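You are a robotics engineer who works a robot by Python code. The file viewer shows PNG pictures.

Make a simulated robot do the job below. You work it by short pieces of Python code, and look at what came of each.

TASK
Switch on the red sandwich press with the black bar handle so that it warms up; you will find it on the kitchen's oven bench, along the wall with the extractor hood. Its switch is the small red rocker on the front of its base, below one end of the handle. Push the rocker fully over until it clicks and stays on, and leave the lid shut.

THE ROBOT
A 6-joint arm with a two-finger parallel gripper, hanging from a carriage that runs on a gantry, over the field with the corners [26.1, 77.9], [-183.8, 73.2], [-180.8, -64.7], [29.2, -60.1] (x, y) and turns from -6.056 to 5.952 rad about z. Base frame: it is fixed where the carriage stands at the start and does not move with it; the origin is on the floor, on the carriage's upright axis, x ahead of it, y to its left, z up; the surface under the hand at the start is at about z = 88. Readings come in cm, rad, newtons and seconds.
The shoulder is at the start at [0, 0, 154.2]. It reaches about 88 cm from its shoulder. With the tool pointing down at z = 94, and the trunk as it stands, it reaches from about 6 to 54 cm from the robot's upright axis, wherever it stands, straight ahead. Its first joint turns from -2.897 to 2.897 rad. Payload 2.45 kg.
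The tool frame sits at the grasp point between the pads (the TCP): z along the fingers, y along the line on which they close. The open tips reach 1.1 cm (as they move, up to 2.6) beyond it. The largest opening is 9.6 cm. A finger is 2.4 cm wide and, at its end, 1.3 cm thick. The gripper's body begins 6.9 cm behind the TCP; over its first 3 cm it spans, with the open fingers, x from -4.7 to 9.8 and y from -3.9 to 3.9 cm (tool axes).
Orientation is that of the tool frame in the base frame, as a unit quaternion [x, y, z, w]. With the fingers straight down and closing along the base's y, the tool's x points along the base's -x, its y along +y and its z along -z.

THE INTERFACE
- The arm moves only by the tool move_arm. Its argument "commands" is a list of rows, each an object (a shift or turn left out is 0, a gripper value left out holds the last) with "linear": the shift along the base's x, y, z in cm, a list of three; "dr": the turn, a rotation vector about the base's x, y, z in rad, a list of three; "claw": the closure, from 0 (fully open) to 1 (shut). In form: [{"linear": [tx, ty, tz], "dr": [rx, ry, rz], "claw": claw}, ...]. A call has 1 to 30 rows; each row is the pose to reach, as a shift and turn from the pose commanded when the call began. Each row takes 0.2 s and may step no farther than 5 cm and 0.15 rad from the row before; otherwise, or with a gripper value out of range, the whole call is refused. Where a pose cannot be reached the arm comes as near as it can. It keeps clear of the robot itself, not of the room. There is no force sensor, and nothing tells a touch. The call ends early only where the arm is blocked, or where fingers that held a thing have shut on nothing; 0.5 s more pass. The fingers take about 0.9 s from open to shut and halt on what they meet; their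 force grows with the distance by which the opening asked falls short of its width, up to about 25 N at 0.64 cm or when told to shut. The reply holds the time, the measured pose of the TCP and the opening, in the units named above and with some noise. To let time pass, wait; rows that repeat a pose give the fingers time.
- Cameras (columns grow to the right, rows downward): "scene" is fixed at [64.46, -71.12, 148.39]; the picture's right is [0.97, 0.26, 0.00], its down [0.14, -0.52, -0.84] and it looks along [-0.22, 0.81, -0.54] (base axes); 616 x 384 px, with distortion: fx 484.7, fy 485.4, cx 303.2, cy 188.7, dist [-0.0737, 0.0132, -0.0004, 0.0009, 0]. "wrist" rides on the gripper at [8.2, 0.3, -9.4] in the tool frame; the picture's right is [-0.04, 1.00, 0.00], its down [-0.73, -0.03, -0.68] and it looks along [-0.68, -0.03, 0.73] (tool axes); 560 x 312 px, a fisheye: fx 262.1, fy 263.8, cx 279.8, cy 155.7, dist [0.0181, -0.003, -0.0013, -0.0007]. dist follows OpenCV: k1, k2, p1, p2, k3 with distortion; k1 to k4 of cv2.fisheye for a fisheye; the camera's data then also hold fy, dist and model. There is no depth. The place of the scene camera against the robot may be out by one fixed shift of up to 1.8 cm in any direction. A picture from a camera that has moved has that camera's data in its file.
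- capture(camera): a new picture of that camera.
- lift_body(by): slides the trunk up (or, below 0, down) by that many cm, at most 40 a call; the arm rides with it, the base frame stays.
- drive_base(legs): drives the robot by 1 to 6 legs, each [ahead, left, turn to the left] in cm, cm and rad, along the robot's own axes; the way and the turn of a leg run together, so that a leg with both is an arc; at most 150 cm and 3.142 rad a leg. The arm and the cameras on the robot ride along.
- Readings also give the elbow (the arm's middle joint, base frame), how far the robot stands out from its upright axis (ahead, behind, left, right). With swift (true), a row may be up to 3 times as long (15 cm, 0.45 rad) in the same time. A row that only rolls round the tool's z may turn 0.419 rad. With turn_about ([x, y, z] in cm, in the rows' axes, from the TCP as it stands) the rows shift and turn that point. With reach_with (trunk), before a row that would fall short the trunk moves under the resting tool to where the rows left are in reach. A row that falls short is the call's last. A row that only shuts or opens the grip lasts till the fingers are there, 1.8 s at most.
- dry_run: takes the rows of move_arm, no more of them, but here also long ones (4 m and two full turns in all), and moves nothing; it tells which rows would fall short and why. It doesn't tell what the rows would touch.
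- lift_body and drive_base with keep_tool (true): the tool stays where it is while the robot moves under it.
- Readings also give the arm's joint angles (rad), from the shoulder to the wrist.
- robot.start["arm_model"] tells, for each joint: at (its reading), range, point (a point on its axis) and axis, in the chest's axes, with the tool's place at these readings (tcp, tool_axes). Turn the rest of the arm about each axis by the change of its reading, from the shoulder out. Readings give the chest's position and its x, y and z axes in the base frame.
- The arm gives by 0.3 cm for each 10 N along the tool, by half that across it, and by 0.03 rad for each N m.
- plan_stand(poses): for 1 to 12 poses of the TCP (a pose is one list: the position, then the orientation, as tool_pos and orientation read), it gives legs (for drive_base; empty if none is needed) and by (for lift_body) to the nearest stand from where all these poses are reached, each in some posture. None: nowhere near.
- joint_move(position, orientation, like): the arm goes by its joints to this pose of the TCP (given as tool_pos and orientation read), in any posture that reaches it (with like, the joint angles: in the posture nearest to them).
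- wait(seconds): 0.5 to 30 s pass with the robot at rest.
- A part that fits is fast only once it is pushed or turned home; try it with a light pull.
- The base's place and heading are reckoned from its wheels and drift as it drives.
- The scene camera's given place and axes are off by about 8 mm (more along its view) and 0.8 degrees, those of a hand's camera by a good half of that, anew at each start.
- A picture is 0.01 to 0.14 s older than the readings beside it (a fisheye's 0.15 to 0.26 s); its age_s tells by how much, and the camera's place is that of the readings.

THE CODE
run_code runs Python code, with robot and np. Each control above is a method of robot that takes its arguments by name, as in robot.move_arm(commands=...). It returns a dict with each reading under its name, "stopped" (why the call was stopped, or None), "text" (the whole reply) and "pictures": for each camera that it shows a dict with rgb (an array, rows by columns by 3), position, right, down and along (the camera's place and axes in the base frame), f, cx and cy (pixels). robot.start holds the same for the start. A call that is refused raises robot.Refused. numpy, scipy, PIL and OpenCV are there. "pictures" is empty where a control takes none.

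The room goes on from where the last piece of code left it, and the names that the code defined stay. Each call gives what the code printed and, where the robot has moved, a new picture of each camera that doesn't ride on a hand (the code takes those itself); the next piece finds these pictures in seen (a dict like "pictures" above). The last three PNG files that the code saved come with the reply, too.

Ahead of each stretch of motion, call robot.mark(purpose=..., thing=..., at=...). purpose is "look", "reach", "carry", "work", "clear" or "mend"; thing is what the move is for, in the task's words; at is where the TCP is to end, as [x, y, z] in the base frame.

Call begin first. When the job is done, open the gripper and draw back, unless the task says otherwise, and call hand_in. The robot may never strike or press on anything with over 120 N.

Request:
begin()

```text
The code runs in /workdir/runs/start0.
time_s: 0.0
tool_pos: [39.37, -35.28, 114.1]
orientation: [0.0, 1.0, 0.0, 0.0]
grip_width: 9.6
joint angles: [0.73, 0.618, 0.0, 1.365, 0.0, -1.983, -0.73]
elbow: [17.28, -15.88, 127.37]
trunk travel left (down, up): [-49.6, 10.6]
robot x, y, heading: [-0.25, -0.14, -0.002]
stands out: [44.7, 9.7, 13.0, 42.2]
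chest position: [-0.01, 0.01, 154.15]
chest axes: [[1.0, 0.0, 0.0], [0.0, 1.0, 0.0], [0.0, 0.0, 1.0]]
at 0 s; pictures: scene
```

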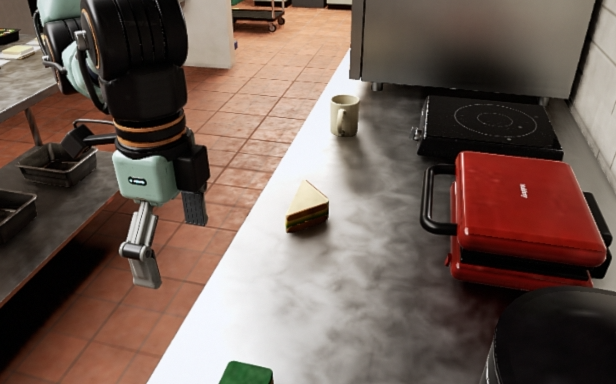

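```python
from PIL import Image
import cv2, json
print({k:v for k,v in robot.start.items() if k not in('pictures',)})
s=robot.capture(camera='scene'); w=robot.capture(camera='wrist')
S=s['pictures']['scene']; W=w['pictures']['wrist']
for P in (S,W): print({k:v for k,v in P.items() if k!='rgb'})
Image.fromarray(S['rgb']).resize((1232,768),Image.LANCZOS).save('s.png')
Image.fromarray(S['rgb'][130:310,400:616]).resize((1080,900),Image.BICUBIC).save('s_crop.png')
Image.fromarray(W['rgb']).resize((1120,624),Image.LANCZOS).save('w.png')
```

```text
{'stopped': None, 'text': 'time_s: 0.0\ntool_pos: [39.37, -35.28, 114.1]\norientation: [0.0, 1.0, 0.0, 0.0]\ngrip_width: 9.6\njoint angles: [0.73, 0.618, 0.0, 1.365, 0.0, -1.983, -0.73]\nelbow: [17.28, -15.88, 127.37]\ntrunk travel left (down, up): [-49.6, 10.6]\nrobot x, y, heading: [-0.25, -0.14, -0.002]\nstands out: [44.7, 9.7, 13.0, 42.2]\nchest position: [-0.01, 0.01, 154.15]\nchest axes: [[1.0, 0.0, 0.0], [0.0, 1.0, 0.0], [0.0, 0.0, 1.0]]', 'time_s': 0.0, 'tool_pos': [39.37, -35.28, 114.1], 'orientation': [0.0, 1.0, 0.0, 0.0], 'grip_width': 9.6, 'joint angles': [0.73, 0.618, 0.0, 1.365, 0.0, -1.983, -0.73], 'elbow': [17.28, -15.88, 127.37], 'trunk travel left (down, up)': [-49.6, 10.6], 'robot x, y, heading': [-0.25, -0.14, -0.002], 'stands out': [44.7, 9.7, 13.0, 42.2], 'chest position': [-0.01, 0.01, 154.15], 'chest axes': [[1.0, 0.0, 0.0], [0.0, 1.0, 0.0], [0.0, 0.0, 1.0]], 'arm_model': {'at': [0.7299, 0.61854, 0.0, 1.36415, -0.00017, -1.98287, -0.7299], 'range': [[-2.86234, 2.86234], [-1.15192, 2.16421], [0.0, 0.0], [0.03491, 2.56563], [-2.86234, 2.86234], [-2.00713, 0.95993], [-3.00197, 3.00197]], 'point': [[0.0, 0.0, 10.09], [0.0, 0.0, 0.0], [4.59, -4.11, -8.65], [17.51, -15.67, -26.72], [25.24, -22.58, -26.17], [39.36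, -35.21, -17.89], [39.36, -35.21, -24.89]], 'axis': [[0.0, 0.0, -1.0], [-0.6667, -0.7453, 0.0], [0.0, 0.0, 0.0], [-0.6667, -0.7453, 0.0], [0.6829, -0.611, 0.4004], [-0.6668, -0.7453, 0.0001], [-0.0001, 0.0, -1.0]], 'slides': [False, False, False, False, False, False, False], 'tcp': [39.36, -35.22, -40.05], 'tool_axes': [[-1.0, 0.0, 0.0001], [0.0, 1.0, 0.0], [-0.0001, 0.0, -1.0]]}}
{'position': array([ 64.46, -71.12, 148.39]), 'right': array([0.9658, 0.2594, 0.    ]), 'down': array([ 0.1393, -0.5185, -0.8437]), 'along': array([-0.2188,  0.8148, -0.5368]), 'f': 484.7, 'cx': 303.2, 'cy': 188.7, 'fy': 485.4, 'dist': array([-0.0737,  0.0132, -0.0004,  0.0009,  0.    ]), 'model': 'radial', 'age_s': 0.101}
{'position': array([ 31.14, -34.9 , 123.43]), 'right': array([ 0.0394,  0.9992, -0.0028]), 'down': array([ 0.7339, -0.027 ,  0.6786]), 'along': array([ 0.6781, -0.0288, -0.7345]), 'f': 262.1, 'cx': 279.8, 'cy': 155.7, 'fy': 263.8, 'dist': array([ 0.0181, -0.003 , -0.0013, -0.0007]), 'model': 'fisheye', 'age_s': 0.207}
at 0 s; pictures: s.png, s_crop.png, w.png
```

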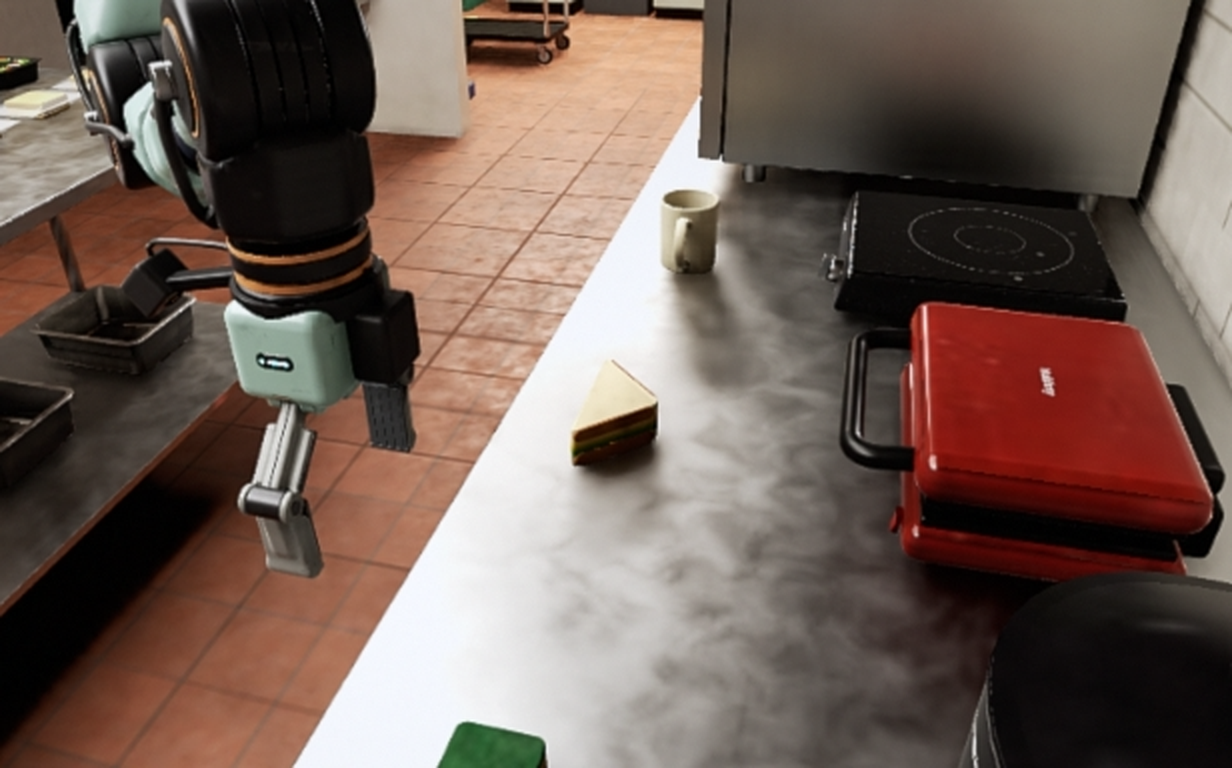

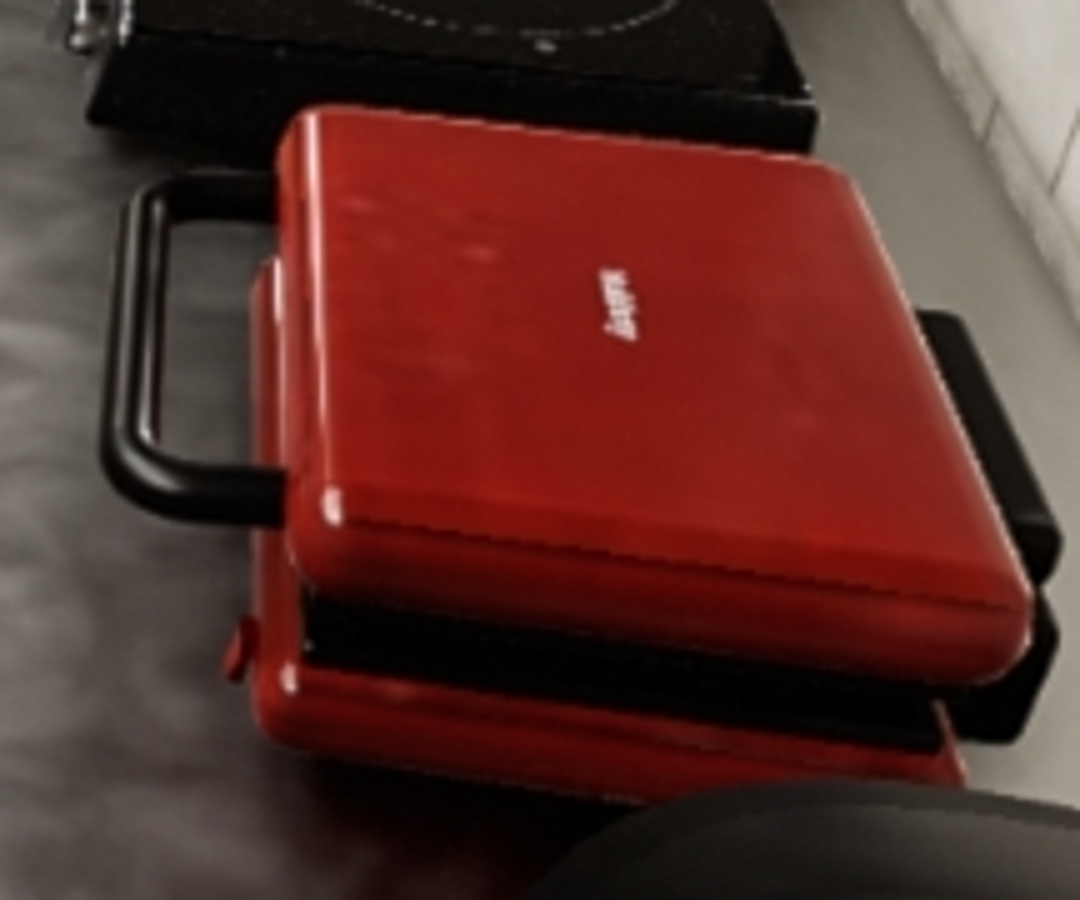

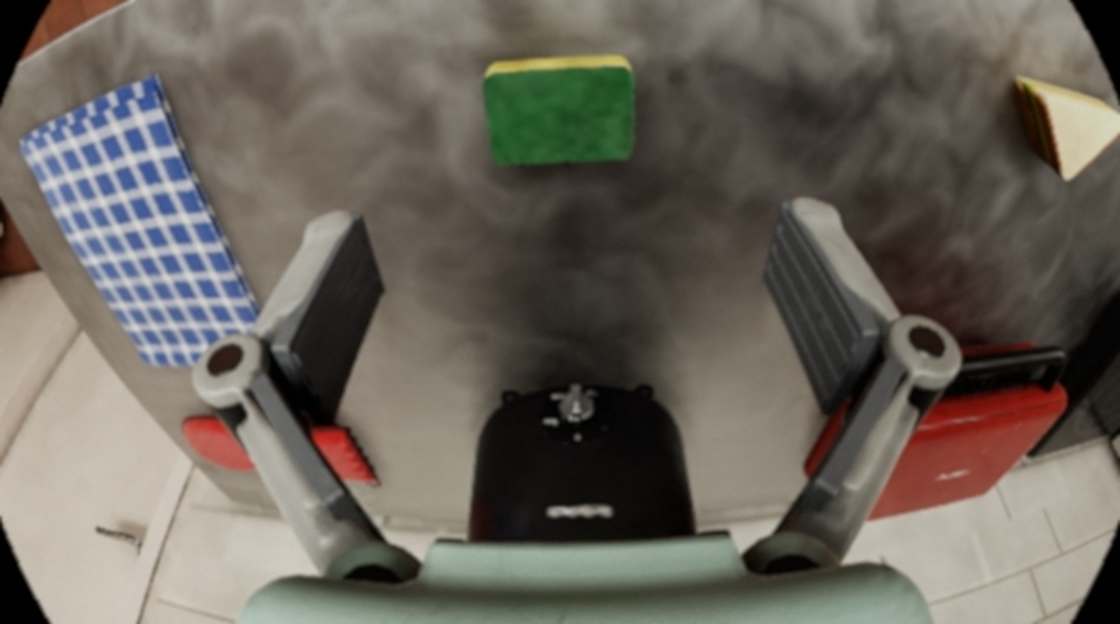

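```python
from scipy.spatial.transform import Rotation as R
def ray(P,u,v):
    K=np.array([[P['f'],0,P['cx']],[0,P['fy'],P['cy']],[0,0,1.]])
    p=np.array([[[u,v]]],float)
    if P['model']=='fisheye':
        xd=(u-P['cx'])/P['f']; yd=(v-P['cy'])/P['fy']; td=np.hypot(xd,yd); k=P['dist']; t=td
        for i in range(20): t=td/(1+k[0]*t**2+k[1]*t**4+k[2]*t**6+k[3]*t**8)
        c=np.array([np.sin(t)*xd/td,np.sin(t)*yd/td,np.cos(t)])
    else:
        x,y=cv2.undistortPoints(p,K,P['dist'])[0,0]; c=np.array([x,y,1.])
    d=c[0]*P['right']+c[1]*P['down']+c[2]*P['along']
    return np.array(P['position']),d/np.linalg.norm(d)
def atz(P,u,v,z):
    o,d=ray(P,u,v); return o+d*(z-o[2])/d[2]
def proj(P,X):
    X=np.atleast_2d(X)-P['position']; c=np.stack([X@P['right'],X@P['down'],X@P['along']],1)
    if P['model']=='fisheye':
        r=np.hypot(c[:,0],c[:,1]); t=np.arctan2(r,c[:,2]); k=P['dist']; td=t*(1+k[0]*t**2+k[1]*t**4+k[2]*t**6+k[3]*t**8)
        return np.stack([P['cx']+P['f']*td*c[:,0]/r,P['cy']+P['fy']*td*c[:,1]/r],1)
    K=np.array([[P['f'],0,P['cx']],[0,P['fy'],P['cy']],[0,0,1.]])
    return cv2.projectPoints(c,np.zeros(3),np.zeros(3),K,P['dist'])[0][:,0]
def tri(obs):
    A=np.zeros((3,3));b=np.zeros(3);rs=[ray(*o) for o in obs]
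    for o,d in rs:
        M=np.eye(3)-np.outer(d,d);A+=M;b+=M@o
    X=np.linalg.solve(A,b)
    return X,[round(float(np.linalg.norm(np.cross(X-o,d))),2) for o,d in rs]
np.set_printoptions(precision=2,suppress=True)
for z in (88,90,92,94): print('rocker',atz(S,447.5,260,z))
for z in (96,98,100): print('handle',atz(S,425,226,z),atz(S,429,169,z),atz(S,456,229,z))
print('bench edge',atz(S,148,383,88),atz(S,349,50,88))
print('sandwich',atz(S,286,232,88),atz(S,328,219,88),atz(S,306,180,92))
print('mug',atz(S,344,132,88))
print('sponge',atz(S,232,361,91),atz(S,272,369,91), atz(W,314,30,91),atz(W,316,79,91))
print('sandw corner',tri([(S,286,217),(W,514,41)]),tri([(S,328,200),(W,533,89)]))
print('fryer',atz(W,255,198,88),atz(W,322,195,88))
print('handle far corner',tri([(S,430,169),(W,529,177)]))
Image.fromarray(W['rgb'][140:280,390:560]).rotate(180).resize((1020,840),Image.BICUBIC).save('w_crop.png')
Image.fromarray(S['rgb'][240:290,430:480]).resize((800,800),Image.BICUBIC).save('s_crop.png')
```

```text
rocker [72.81  3.33 88.  ]
rocker [72.53  0.87 90.  ]
rocker [72.26 -1.6  92.  ]
rocker [71.98 -4.06 94.  ]
handle [67.57  2.01 96.  ] [67.3 23.1 96. ] [73.04  2.52 96.  ]
handle [67.45 -0.78 98.  ] [67.2 19.5 98. ] [72.71 -0.29 98.  ]
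handle [ 67.33  -3.58 100.  ] [ 67.09  15.9  100.  ] [ 72.38  -3.1  100.  ]
bench edge [ 31.73 -35.63  88.  ] [ 30.16 131.77  88.  ]
sandwich [40.72  3.79 88.  ] [48.   10.39 88.  ] [41.14 18.12 92.  ]
mug [43.27 52.56 88.  ]
sponge [ 43.11 -30.8   91.  ] [ 49.03 -30.57  91.  ] [ 40.23 -31.12  91.  ] [ 47.14 -30.69  91.  ]
sandw corner (array([39.19,  7.3 , 87.6 ]), [1.24, 1.24]) (array([46.87, 15.07, 89.22]), [0.33, 0.33])
fryer [ 76.17 -42.21  88.  ] [ 75.72 -27.59  88.  ]
handle far corner (array([67.63, 25.14, 94.37]), [0.46, 0.46])
at 0 s; pictures: w_crop.png, s_crop.png
```

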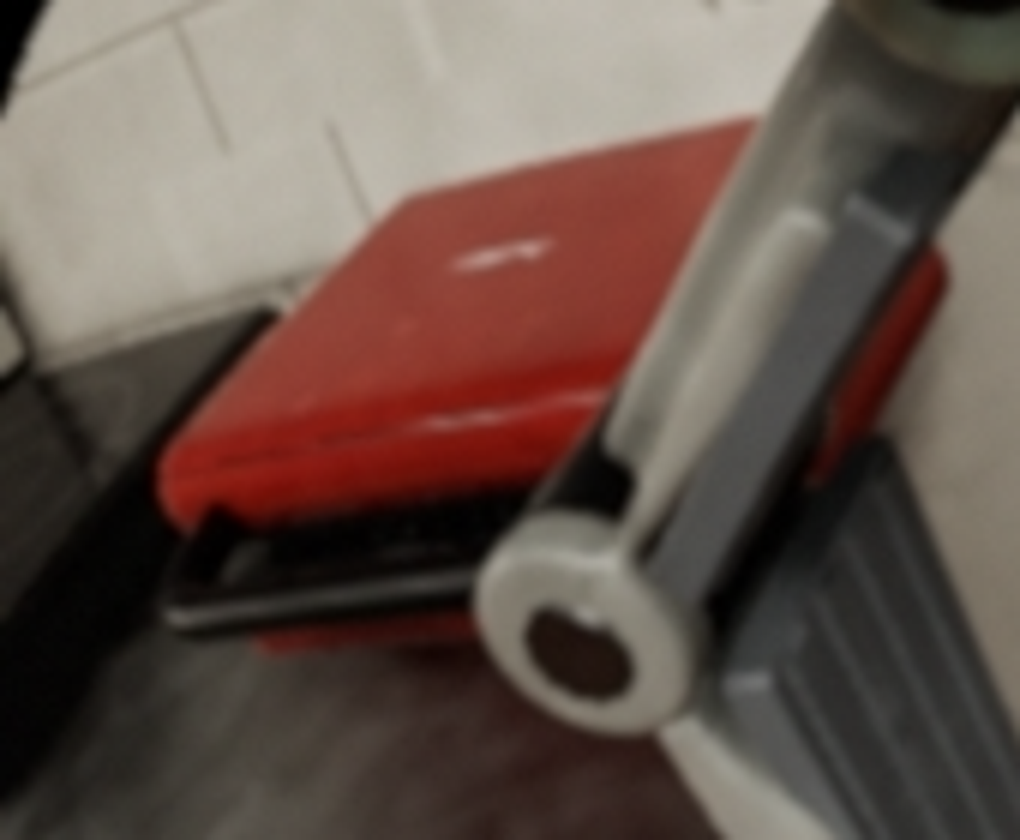

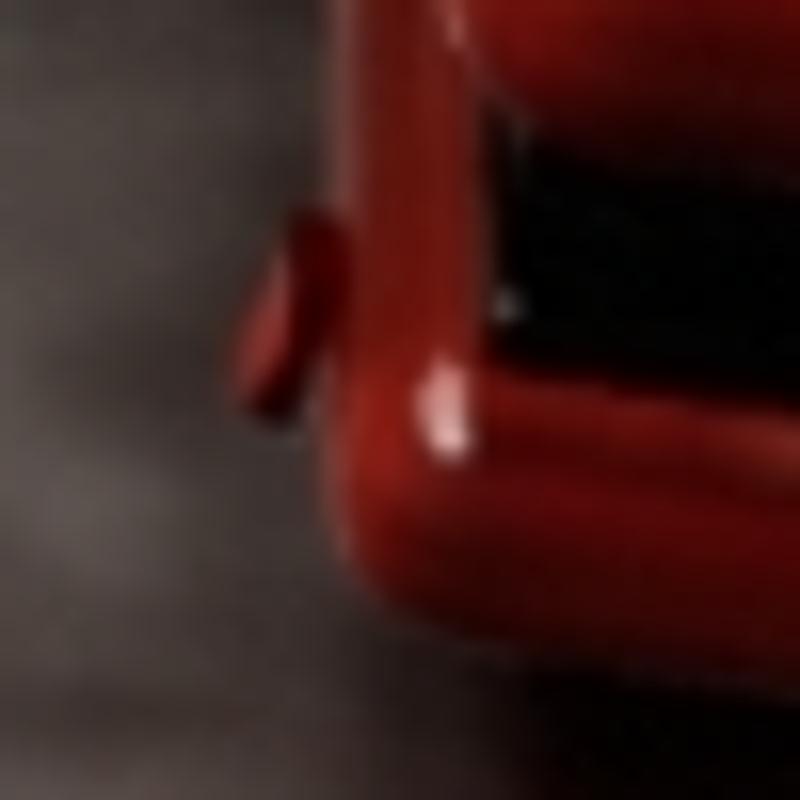

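```python
def ori(pitch,yaw,roll):
    p,y=np.radians([pitch,yaw])
    z=np.array([np.cos(p)*np.cos(y),np.cos(p)*np.sin(y),-np.sin(p)])
    yy=np.array([-np.sin(y),np.cos(y),0]); x=np.cross(yy,z)
    return R.from_matrix(np.stack([x,yy,z],1))*R.from_rotvec([0,0,np.radians(roll)])
for roll in (90,-90):
    o=ori(25,15,roll); print(roll,o.as_matrix().T)
    z=o.as_matrix()[:,2]; T=np.array([73,0,90])-2.6*z
    print(robot.plan_stand(poses=[list(T)+list(o.as_quat()),list(T-12*z)+list(o.as_quat())])['text'])
def avg(cam,n=6):
    ps=[robot.capture(camera=cam)['pictures'][cam] for i in range(n)]
    P=dict(ps[-1]); P['rgb']=np.mean([p['rgb'].astype(float) for p in ps],0)
    for k in('position','right','down','along'): P[k]=np.mean([p[k] for p in ps],0)
    return P
def crop(P,u0,v0,u1,v1,sc,name,gam=1.0,pts=None,grid=10):
    im=(np.clip(P['rgb'][v0:v1,u0:u1]/255.,0,1)**gam*255).astype(np.float32)
    im=np.clip(cv2.resize(im,None,fx=sc,fy=sc,interpolation=cv2.INTER_CUBIC),0,255).astype(np.uint8).copy()
    f=lambda u,v:(int(round((u-u0+.5)*sc-.5)),int(round((v-v0+.5)*sc-.5)))
    if grid:
        for u in range(-(-u0//grid)*grid,u1,grid):
            x=f(u,0)[0]; cv2.line(im,(x,0),(x,8),(0,255,255),1); cv2.putText(im,str(u),(x-12,20),0,.4,(0,255,255),1)
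            for v in range(-(-v0//grid)*grid,v1,grid): cv2.circle(im,f(u,v),1,(0,255,255),-1)
        for v in range(-(-v0//grid)*grid,v1,grid):
            y=f(0,v)[1]; cv2.line(im,(0,y),(8,y),(0,255,255),1); cv2.putText(im,str(v),(10,y+4),0,.4,(0,255,255),1)
    if pts is not None:
        for u,v in pts: cv2.circle(im,f(u,v),3,(0,255,0),1)
    Image.fromarray(im).save(name)
S0=avg('scene');W0=avg('wrist')
crop(S0,105,170,225,300,7,'a.png',0.8)
crop(S0,410,210,480,290,12,'b.png',0.6)
crop(W0,90,85,490,225,3,'c.png',0.8,grid=20)
```

```text
90 [[-0.26  0.97 -0.  ]
 [ 0.41  0.11  0.91]
 [ 0.88  0.23 -0.42]]
legs: [[7.5, 0.0, 0.0]]
by: -30.0
-90 [[ 0.26 -0.97 -0.  ]
 [-0.41 -0.11 -0.91]
 [ 0.88  0.23 -0.42]]
legs: [[7.5, 0.0, 0.0]]
by: -30.0
at 0 s; pictures: scene, a.png, b.png, c.png
```

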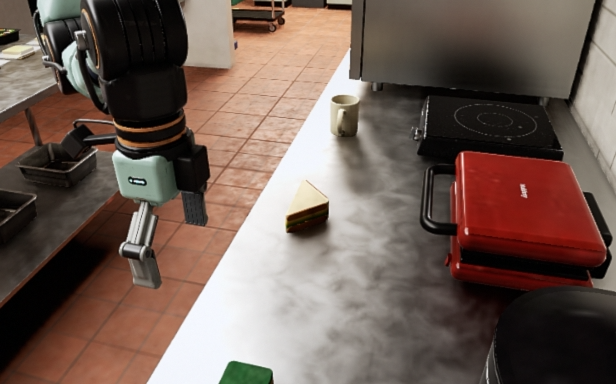

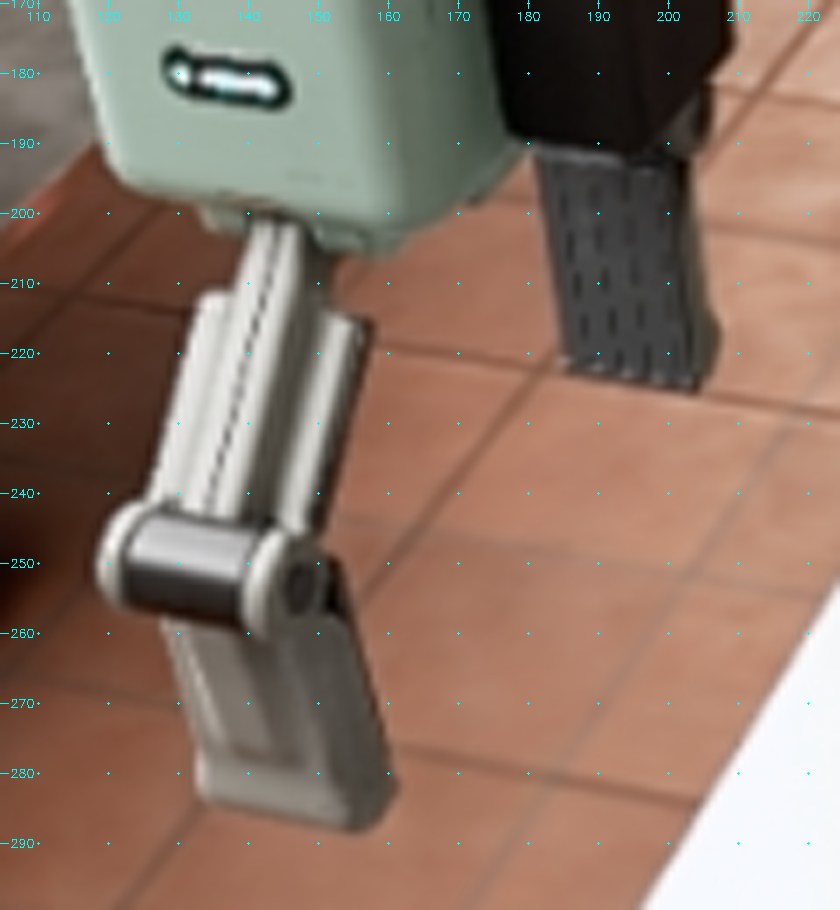

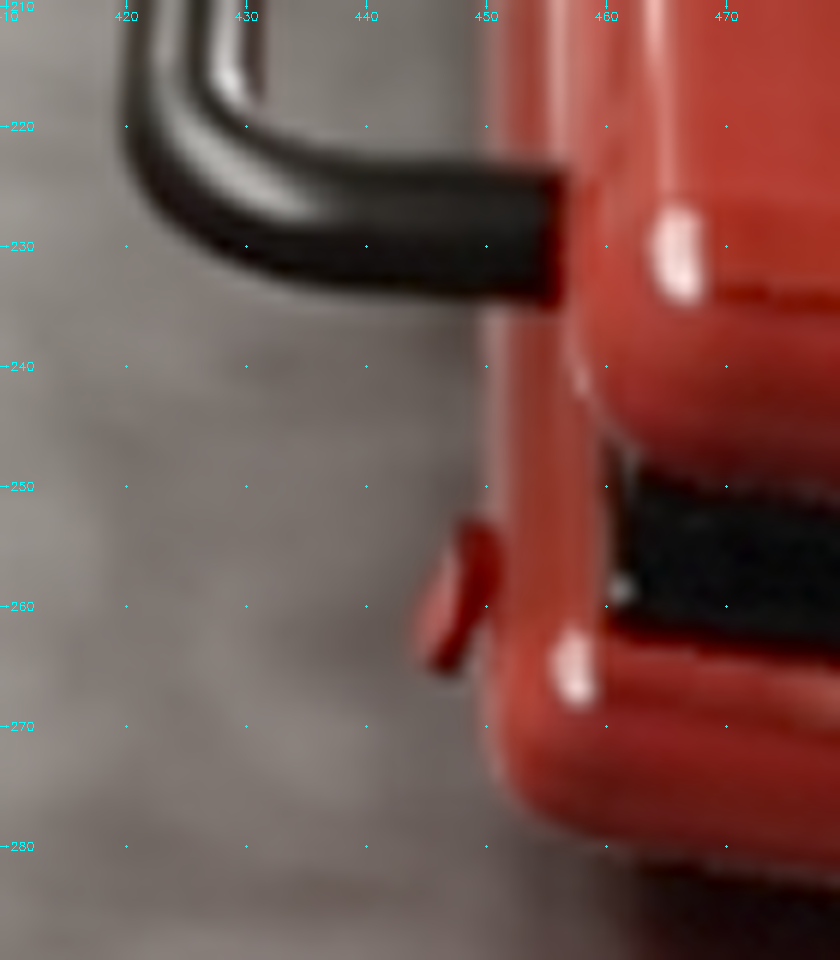

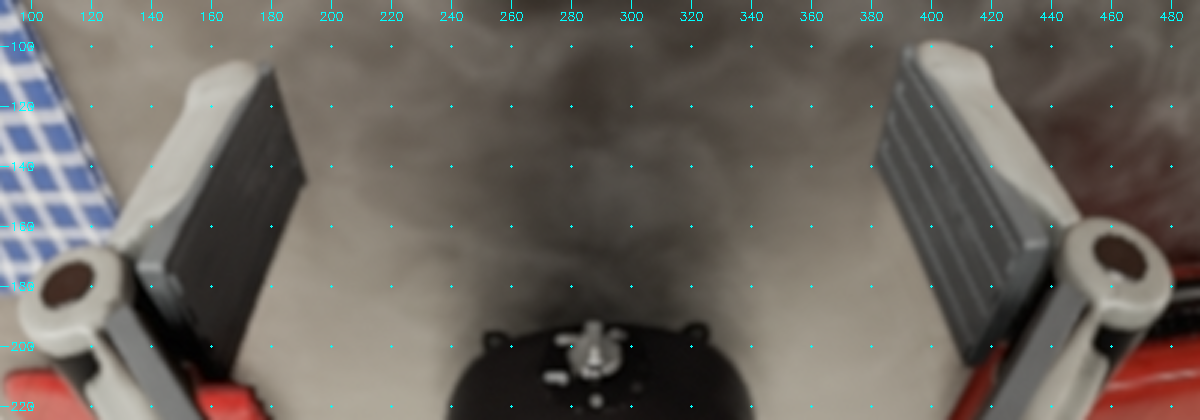

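```python
AM=robot.start['arm_model']
def fk(q):
    Rm=np.eye(3);t=np.zeros(3);pts=[]
    for i in range(7):
        a=np.array(AM['axis'][i]);p=np.array(AM['point'][i]);pts.append(Rm@p+t)
        Ri=R.from_rotvec(a*(q[i]-AM['at'][i])).as_matrix(); t=Rm@(p-Ri@p)+t; Rm=Rm@Ri
    return Rm@np.array(AM['tcp'])+t,R.from_matrix(Rm@np.array(AM['tool_axes']).T),np.array(pts)
from scipy.optimize import least_squares
def ik(p,o,ch,q0):
    def f(q):
        P,O,_=fk(q); return np.r_[P+ch-p,30*(O*o.inv()).as_rotvec(),1e-3*(q-q0)]
    r=least_squares(f,q0); return r.x,r.cost
cp=np.array(robot.start['tool_pos']); co=R.from_quat(robot.start['orientation'])
def rows_to(p,o,n,claw=1.0,ease=True,claw0=None):
    d=np.array(p)-cp; rv=(o*co.inv()).as_rotvec(); out=[]
    for i in range(1,n+1):
        t=i/n; s=0.5*t+0.5*(3*t*t-2*t**3) if ease else t
        c=claw if claw0 is None else claw0+(claw-claw0)*min(1,t*1.5)
        out.append(dict(linear=[float(x) for x in d*s],dr=[float(x) for x in rv*s],claw=float(c)))
    return out
o1=ori(25,0,-90); p1=np.array([58,-0.5,117.])
rows=rows_to(p1,o1,17,claw0=0.)
print(robot.dry_run(commands=rows)['text'])
q=np.array(AM['at'])
for r in rows:
    q,c=ik(cp+r['linear'],R.from_rotvec(r['dr'])*co,np.array([0,0,154.15]),q); print(q,round(c,3),fk(q)[2][3]+[0,0,154.15])
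for p in([58,-.5,97],[65,0,93],[71.5,0,90.5]):
    q,c=ik(np.array(p),o1,np.array([0,0,134.15]),q); print(q,round(c,3),fk(q)[2][3:]+[0,0,134.15])
```

```text
every row is in reach
[ 0.7   0.58 -0.    1.43 -0.   -1.97 -0.75] 0.0 [ 17.19 -14.62 126.64]
[ 0.67  0.54  0.    1.5  -0.01 -1.95 -0.78] 0.0 [ 16.74 -13.29 125.7 ]
[ 0.63  0.49  0.    1.58 -0.01 -1.92 -0.81] 0.0 [ 16.16 -11.8  124.73]
[ 0.58  0.44  0.    1.66 -0.02 -1.88 -0.85] 0.0 [ 15.45 -10.21 123.77]
[ 0.53  0.39  0.    1.74 -0.02 -1.82 -0.89] 0.0 [ 14.6   -8.6  122.86]
[ 0.48  0.34  0.    1.8  -0.03 -1.75 -0.94] 0.0 [ 13.64  -7.03 122.04]
[ 0.42  0.29  0.    1.85 -0.04 -1.67 -0.98] 0.0 [ 12.58  -5.58 121.34]
[ 0.36  0.25  0.    1.89 -0.05 -1.58 -1.03] 0.0 [ 11.49  -4.29 120.75]
[ 0.3   0.21  0.    1.92 -0.06 -1.48 -1.08] 0.0 [ 10.44  -3.22 120.29]
[ 0.24  0.18  0.    1.93 -0.07 -1.37 -1.14] 0.0 [  9.5   -2.35 119.94]
[ 0.19  0.15  0.    1.93 -0.07 -1.26 -1.2 ] 0.0 [  8.72  -1.69 119.7 ]
[ 0.15  0.13  0.    1.92 -0.07 -1.16 -1.26] 0.0 [  8.17  -1.2  119.54]
[ 0.11  0.12  0.    1.9  -0.06 -1.06 -1.33] 0.0 [  7.83  -0.84 119.45]
[ 0.07  0.12  0.    1.87 -0.05 -0.97 -1.4 ] 0.0 [  7.71  -0.57 119.42]
[ 0.05  0.12  0.    1.84 -0.03 -0.9  -1.47] 0.0 [  7.74  -0.37 119.42]
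[ 0.03  0.12  0.    1.81 -0.01 -0.83 -1.53] 0.0 [  7.89  -0.22 119.45]
[ 0.01  0.13 -0.    1.79  0.02 -0.78 -1.59] 0.0 [  8.08  -0.11 119.5 ]
[ 0.01  0.13 -0.    1.79  0.02 -0.78 -1.59] 0.0 [[  8.08  -0.11  99.5 ]
 [ 18.46  -0.25  99.36]
 [ 37.91  -0.5  106.36]
 [ 44.26  -0.5  103.4 ]]
[ 0.    0.31 -0.    1.4  -0.   -0.58 -1.57] 0.0 [[ 14.31  -0.01 101.57]
 [ 24.45  -0.    99.37]
 [ 44.91  -0.   102.36]
 [ 51.26  -0.    99.4 ]]
[ 0.    0.54 -0.    0.96 -0.   -0.36 -1.57] 0.0 [[ 21.36  -0.01 105.69]
 [ 30.79  -0.   101.35]
 [ 51.41  -0.    99.86]
 [ 57.76  -0.    96.9 ]]
at 0 s; pictures: scene
```

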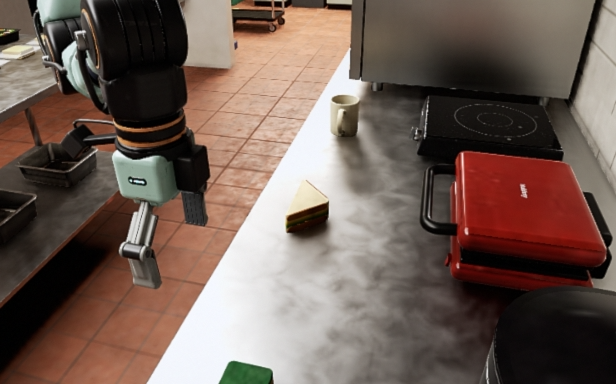

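```python
def go(p,o,n,**k):
    global cp,co
    rows=rows_to(p,o,n,**k); r=robot.move_arm(commands=rows); cp=np.array(p,float); co=o
    print(r['text']); return r
o1=ori(25,10,-90); p1=np.array([58,-3,117.])
robot.mark(purpose='reach',thing='red rocker switch of the sandwich press',at=[58,-3,99])
r=go(p1,o1,17,claw0=0.)
S1=avg('scene');W1=avg('wrist')
crop(W1,0,0,560,312,2,'a.png',0.8,grid=40)
```

```text
time_s: 3.9
tool_pos: [57.89, -2.97, 117.04]
orientation: [0.646, -0.542, 0.345, -0.411]
grip_width: 0.0
joint angles: [0.166, 0.148, 0.0, 1.763, 0.415, -0.846, -2.004]
elbow: [8.52, -1.6, 119.83]
joints allow a turn about the tool's z of: [4.887, -0.873]
trunk travel left (down, up): [-49.6, 10.6]
robot x, y, heading: [-0.25, -0.14, -0.002]
stands out: [60.9, 9.4, 13.0, 15.2]
chest position: [-0.01, 0.01, 154.15]
chest axes: [[1.0, 0.0, -0.0001], [0.0, 1.0, 0.0], [0.0001, 0.0, 1.0]]
at 4 s; pictures: scene, a.png
```

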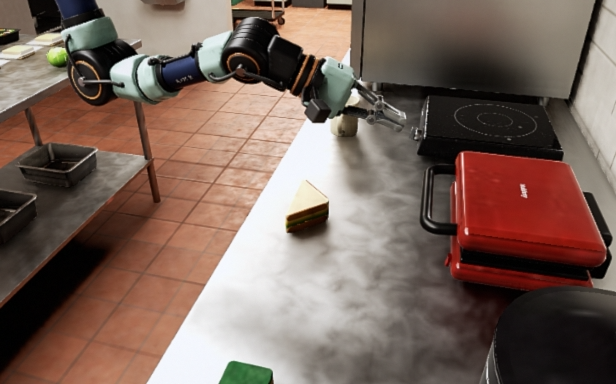

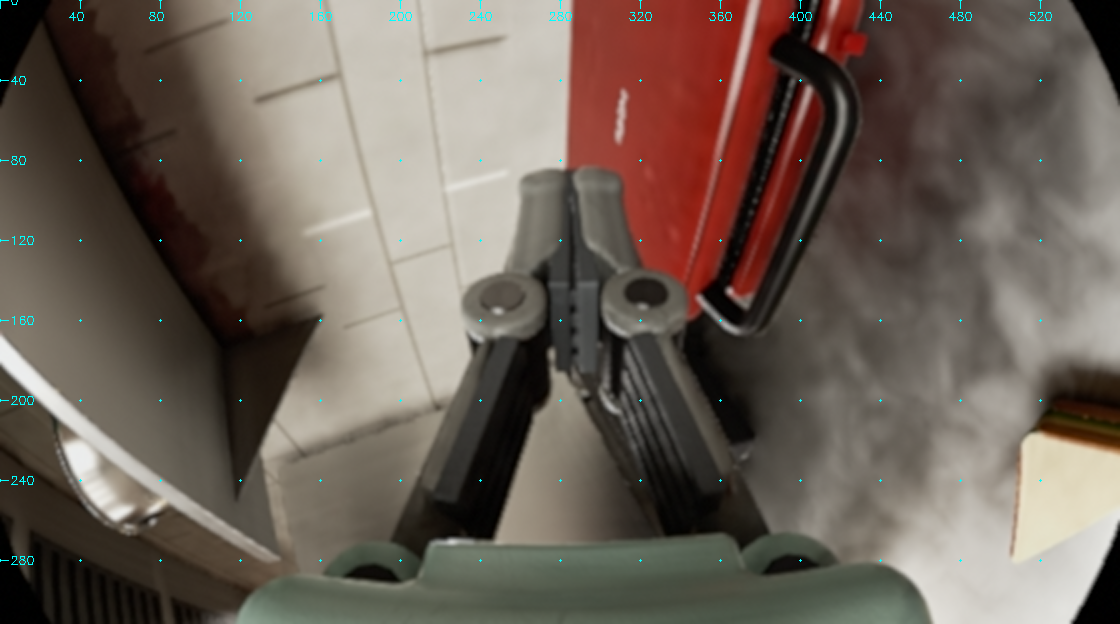

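```python
print('rocker',tri([(S1,447.3,259.5),(W1,427,22)]))
print('handle root',tri([(S1,456,229),(W1,391,24)]))
print('logo',tri([(S1,523.5,191),(W1,311,58),(W0,476,237.5)]),tri([(W1,311,58),(W0,476,237.5)]))
print('sandwich corner',tri([(W1,513,217),(W0,533,89)]),tri([(W1,513,217),(S1,328,200)]))
crop(W1,380,0,450,60,14,'a.png',0.8)
crop(S1,300,50,420,150,8,'b.png',0.8,pts=proj(S1,[cp,cp+2.6*co.as_matrix()[:,2]]))
crop(W1,220,70,355,180,7,'c.png',0.8)
```

```text
rocker (array([71.33, -1.56, 90.87]), [1.32, 1.32])
handle root (array([71.91, -0.99, 97.21]), [1.32, 1.32])
logo (array([84.36, 12.12, 98.96]), [1.08, 1.47, 1.02]) (array([ 77.28,   6.44, 102.41]), [0.56, 0.56])
sandwich corner (array([45.69,  8.8 , 92.35]), [0.91, 0.91]) (array([47.92,  5.37, 96.14]), [0.95, 0.95])
at 4 s; pictures: a.png, b.png, c.png
```

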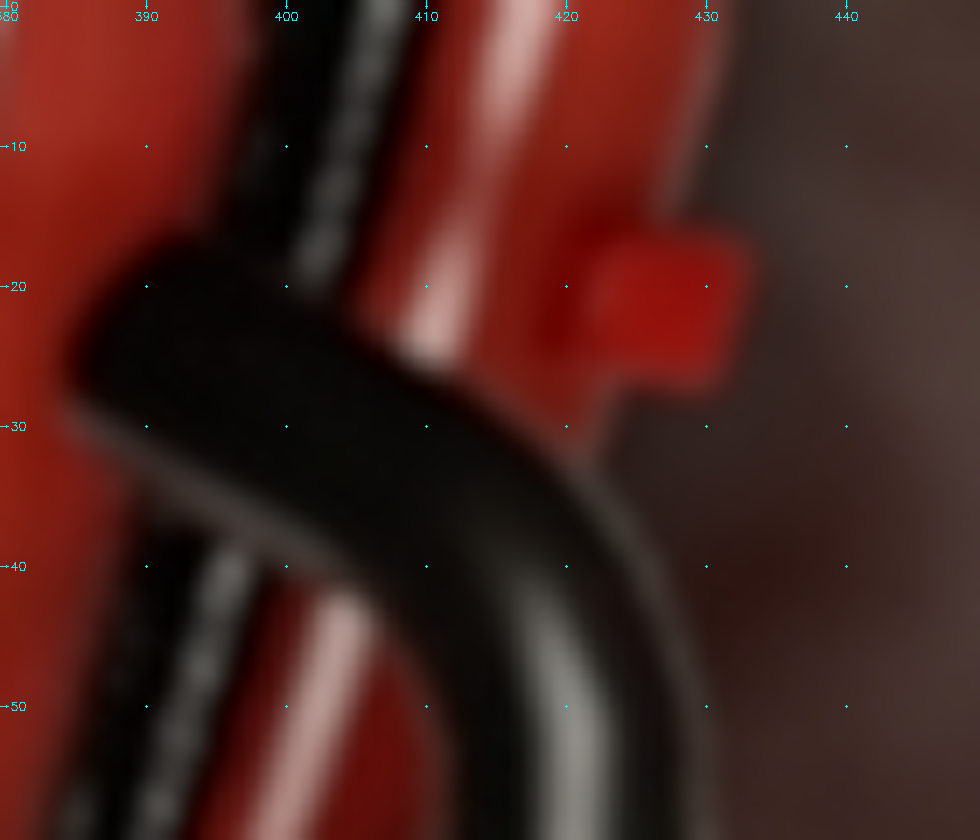

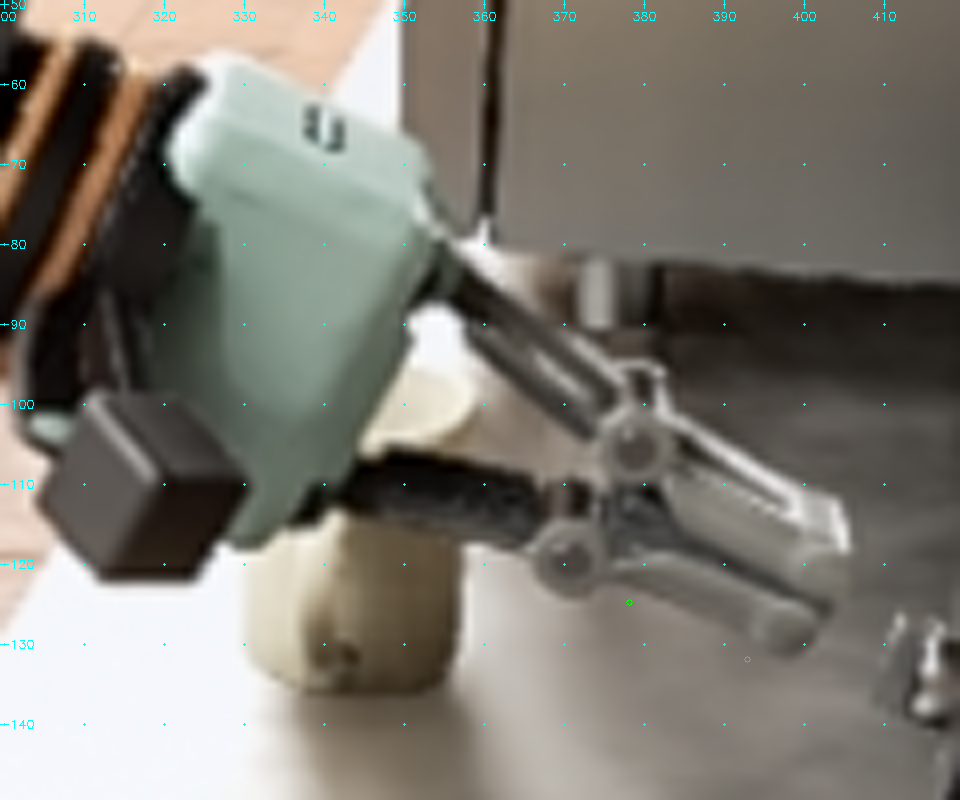

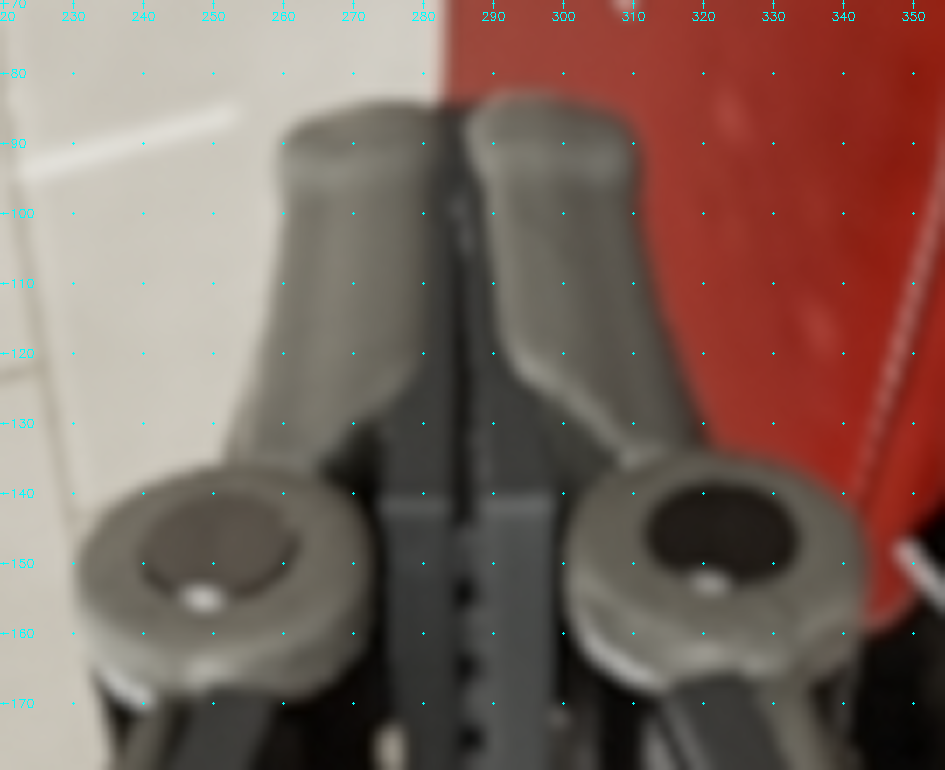

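```python
r=robot.lift_body(by=-18); print(r['text']); cp=cp+[0,0,-18]
S2=avg('scene');W2=avg('wrist')
crop(W2,0,0,560,312,2,'a.png',0.8,grid=40)
crop(W2,280,0,420,110,7,'b.png',0.7)
```

```text
time_s: 6.6
tool_pos: [58.06, -2.89, 99.16]
orientation: [0.646, -0.543, 0.345, -0.412]
grip_width: 0.0
joint angles: [0.166, 0.15, 0.0, 1.763, 0.417, -0.846, -2.004]
elbow: [8.72, -1.69, 101.99]
trunk travel left (down, up): [-31.6, 28.6]
robot x, y, heading: [-0.25, -0.14, -0.002]
stands out: [60.9, 9.4, 13.0, 15.2]
chest position: [0.06, -0.05, 136.15]
chest axes: [[1.0, 0.0, 0.0], [0.0, 1.0, 0.0], [0.0, 0.0, 1.0]]
at 7 s; pictures: scene, a.png, b.png
```

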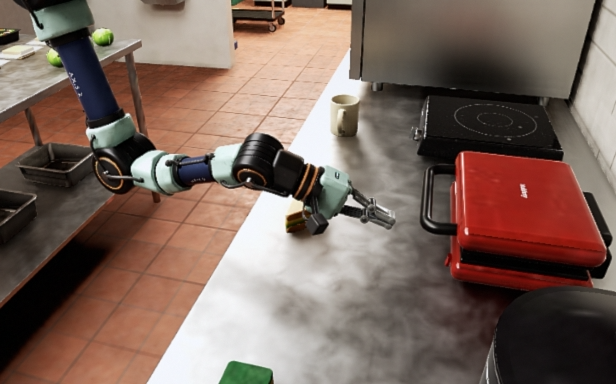

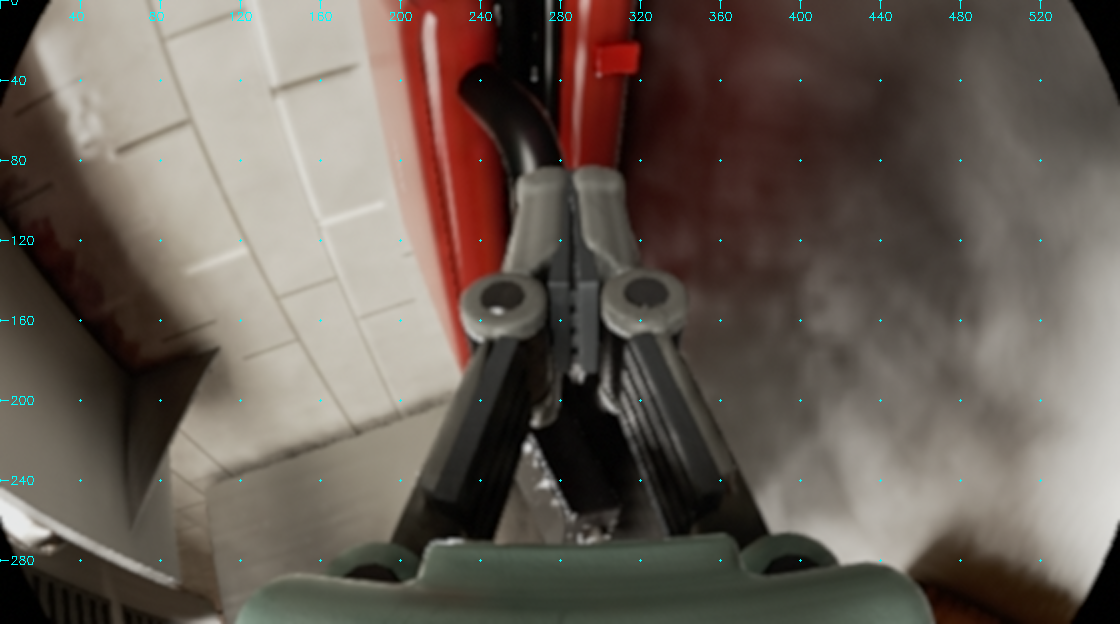

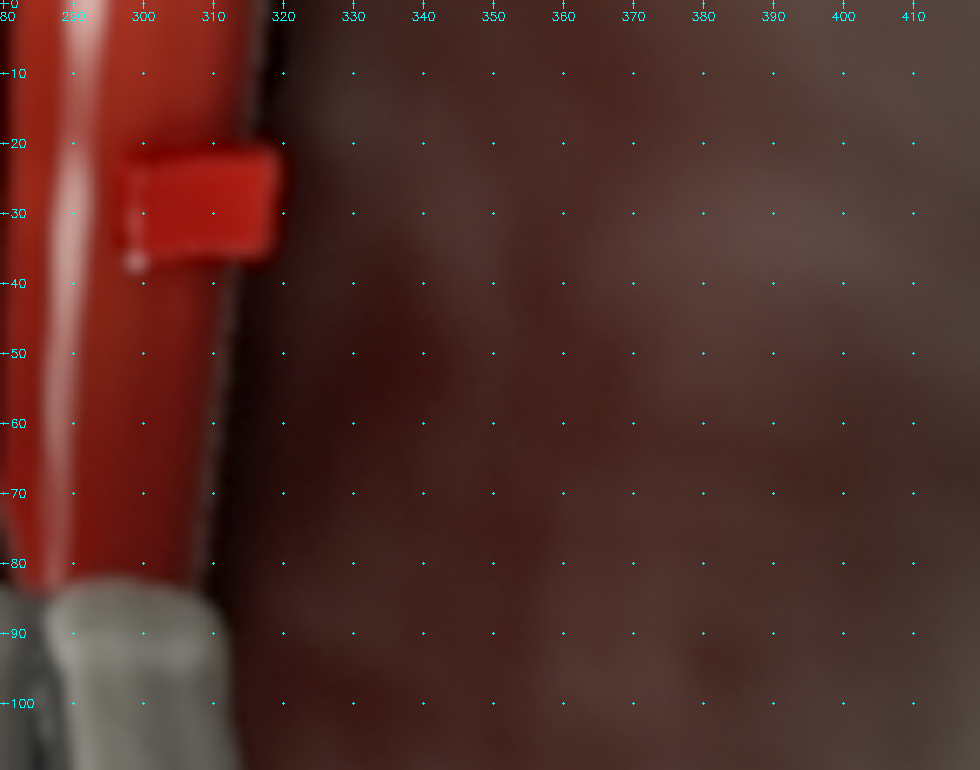

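```python
C1=dict(tn=(423.3,16.6),bn=(433.3,16.8),bf=(430.7,27.8),tf=(420.8,26))
C2=dict(tn=(299,22.5),bn=(319.7,20.7),bf=(318.4,36.5),tf=(298.5,37.8))
for k in C1: print(k,tri([(W1,*C1[k]),(W2,*C2[k])]))
print('centre',tri([(W1,427,22),(W2,309,29.3)]))
print('handle root',tri([(W1,391,24),(W2,238,41)]))
print('wall foot',tri([(W1,151,227),(W2,115,238)]),tri([(W1,218,204),(W2,178,217)]))
crop(W2,280,5,335,55,18,'a.png',0.6,grid=5)
crop(S2,300,160,420,260,8,'b.png',0.8,pts=proj(S1,[cp,cp+2.6*co.as_matrix()[:,2]]))
# plane sweep on the bench texture
def ortho(P,z,x0=45,x1=70,y0=-14,y1=10,res=.1):
    xs,ys=np.meshgrid(np.arange(x0,x1,res),np.arange(y0,y1,res))
    uv=proj(P,np.stack([xs.ravel(),ys.ravel(),np.full(xs.size,z)],1)).astype(np.float32)
    return cv2.remap(P['rgb'].astype(np.float32),uv[:,0].reshape(xs.shape),uv[:,1].reshape(xs.shape),cv2.INTER_LINEAR)
def hp(im):
    g=np.log(im[...,1]+8); return cv2.GaussianBlur(g,(0,0),2)-cv2.GaussianBlur(g,(0,0),10)
for z in np.arange(85,91,.5):
    a,b=[hp(ortho(P,z,52,66,-5,8)) for P in(W1,W2)]
    print(z,round(np.corrcoef(a.ravel(),b.ravel())[0,1],3))
Image.fromarray(np.hstack([ortho(P,88) for P in(W0,W1,W2,S1)]).astype(np.uint8)).save('c.png')
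```

```text
tn (array([70.31, -2.98, 91.5 ]), [0.06, 0.06])
bn (array([70.16, -3.02, 89.43]), [0.03, 0.03])
bf (array([69.93, -1.47, 89.51]), [0.03, 0.03])
tf (array([70.16, -1.59, 91.54]), [0.02, 0.02])
centre (array([70.17, -2.24, 90.48]), [0.04, 0.04])
handle root (array([70.5 , -2.03, 97.12]), [0.14, 0.14])
wall foot (array([105.77,  83.41, 150.13]), [0.22, 0.22]) (array([104.95,  82.44, 119.95]), [0.23, 0.23])
85.0 0.176
85.5 0.255
86.0 0.351
86.5 0.469
87.0 0.604
87.5 0.699
88.0 0.693
88.5 0.566
89.0 0.362
89.5 0.175
90.0 0.074
90.5 0.032
at 7 s; pictures: a.png, b.png, c.png
```

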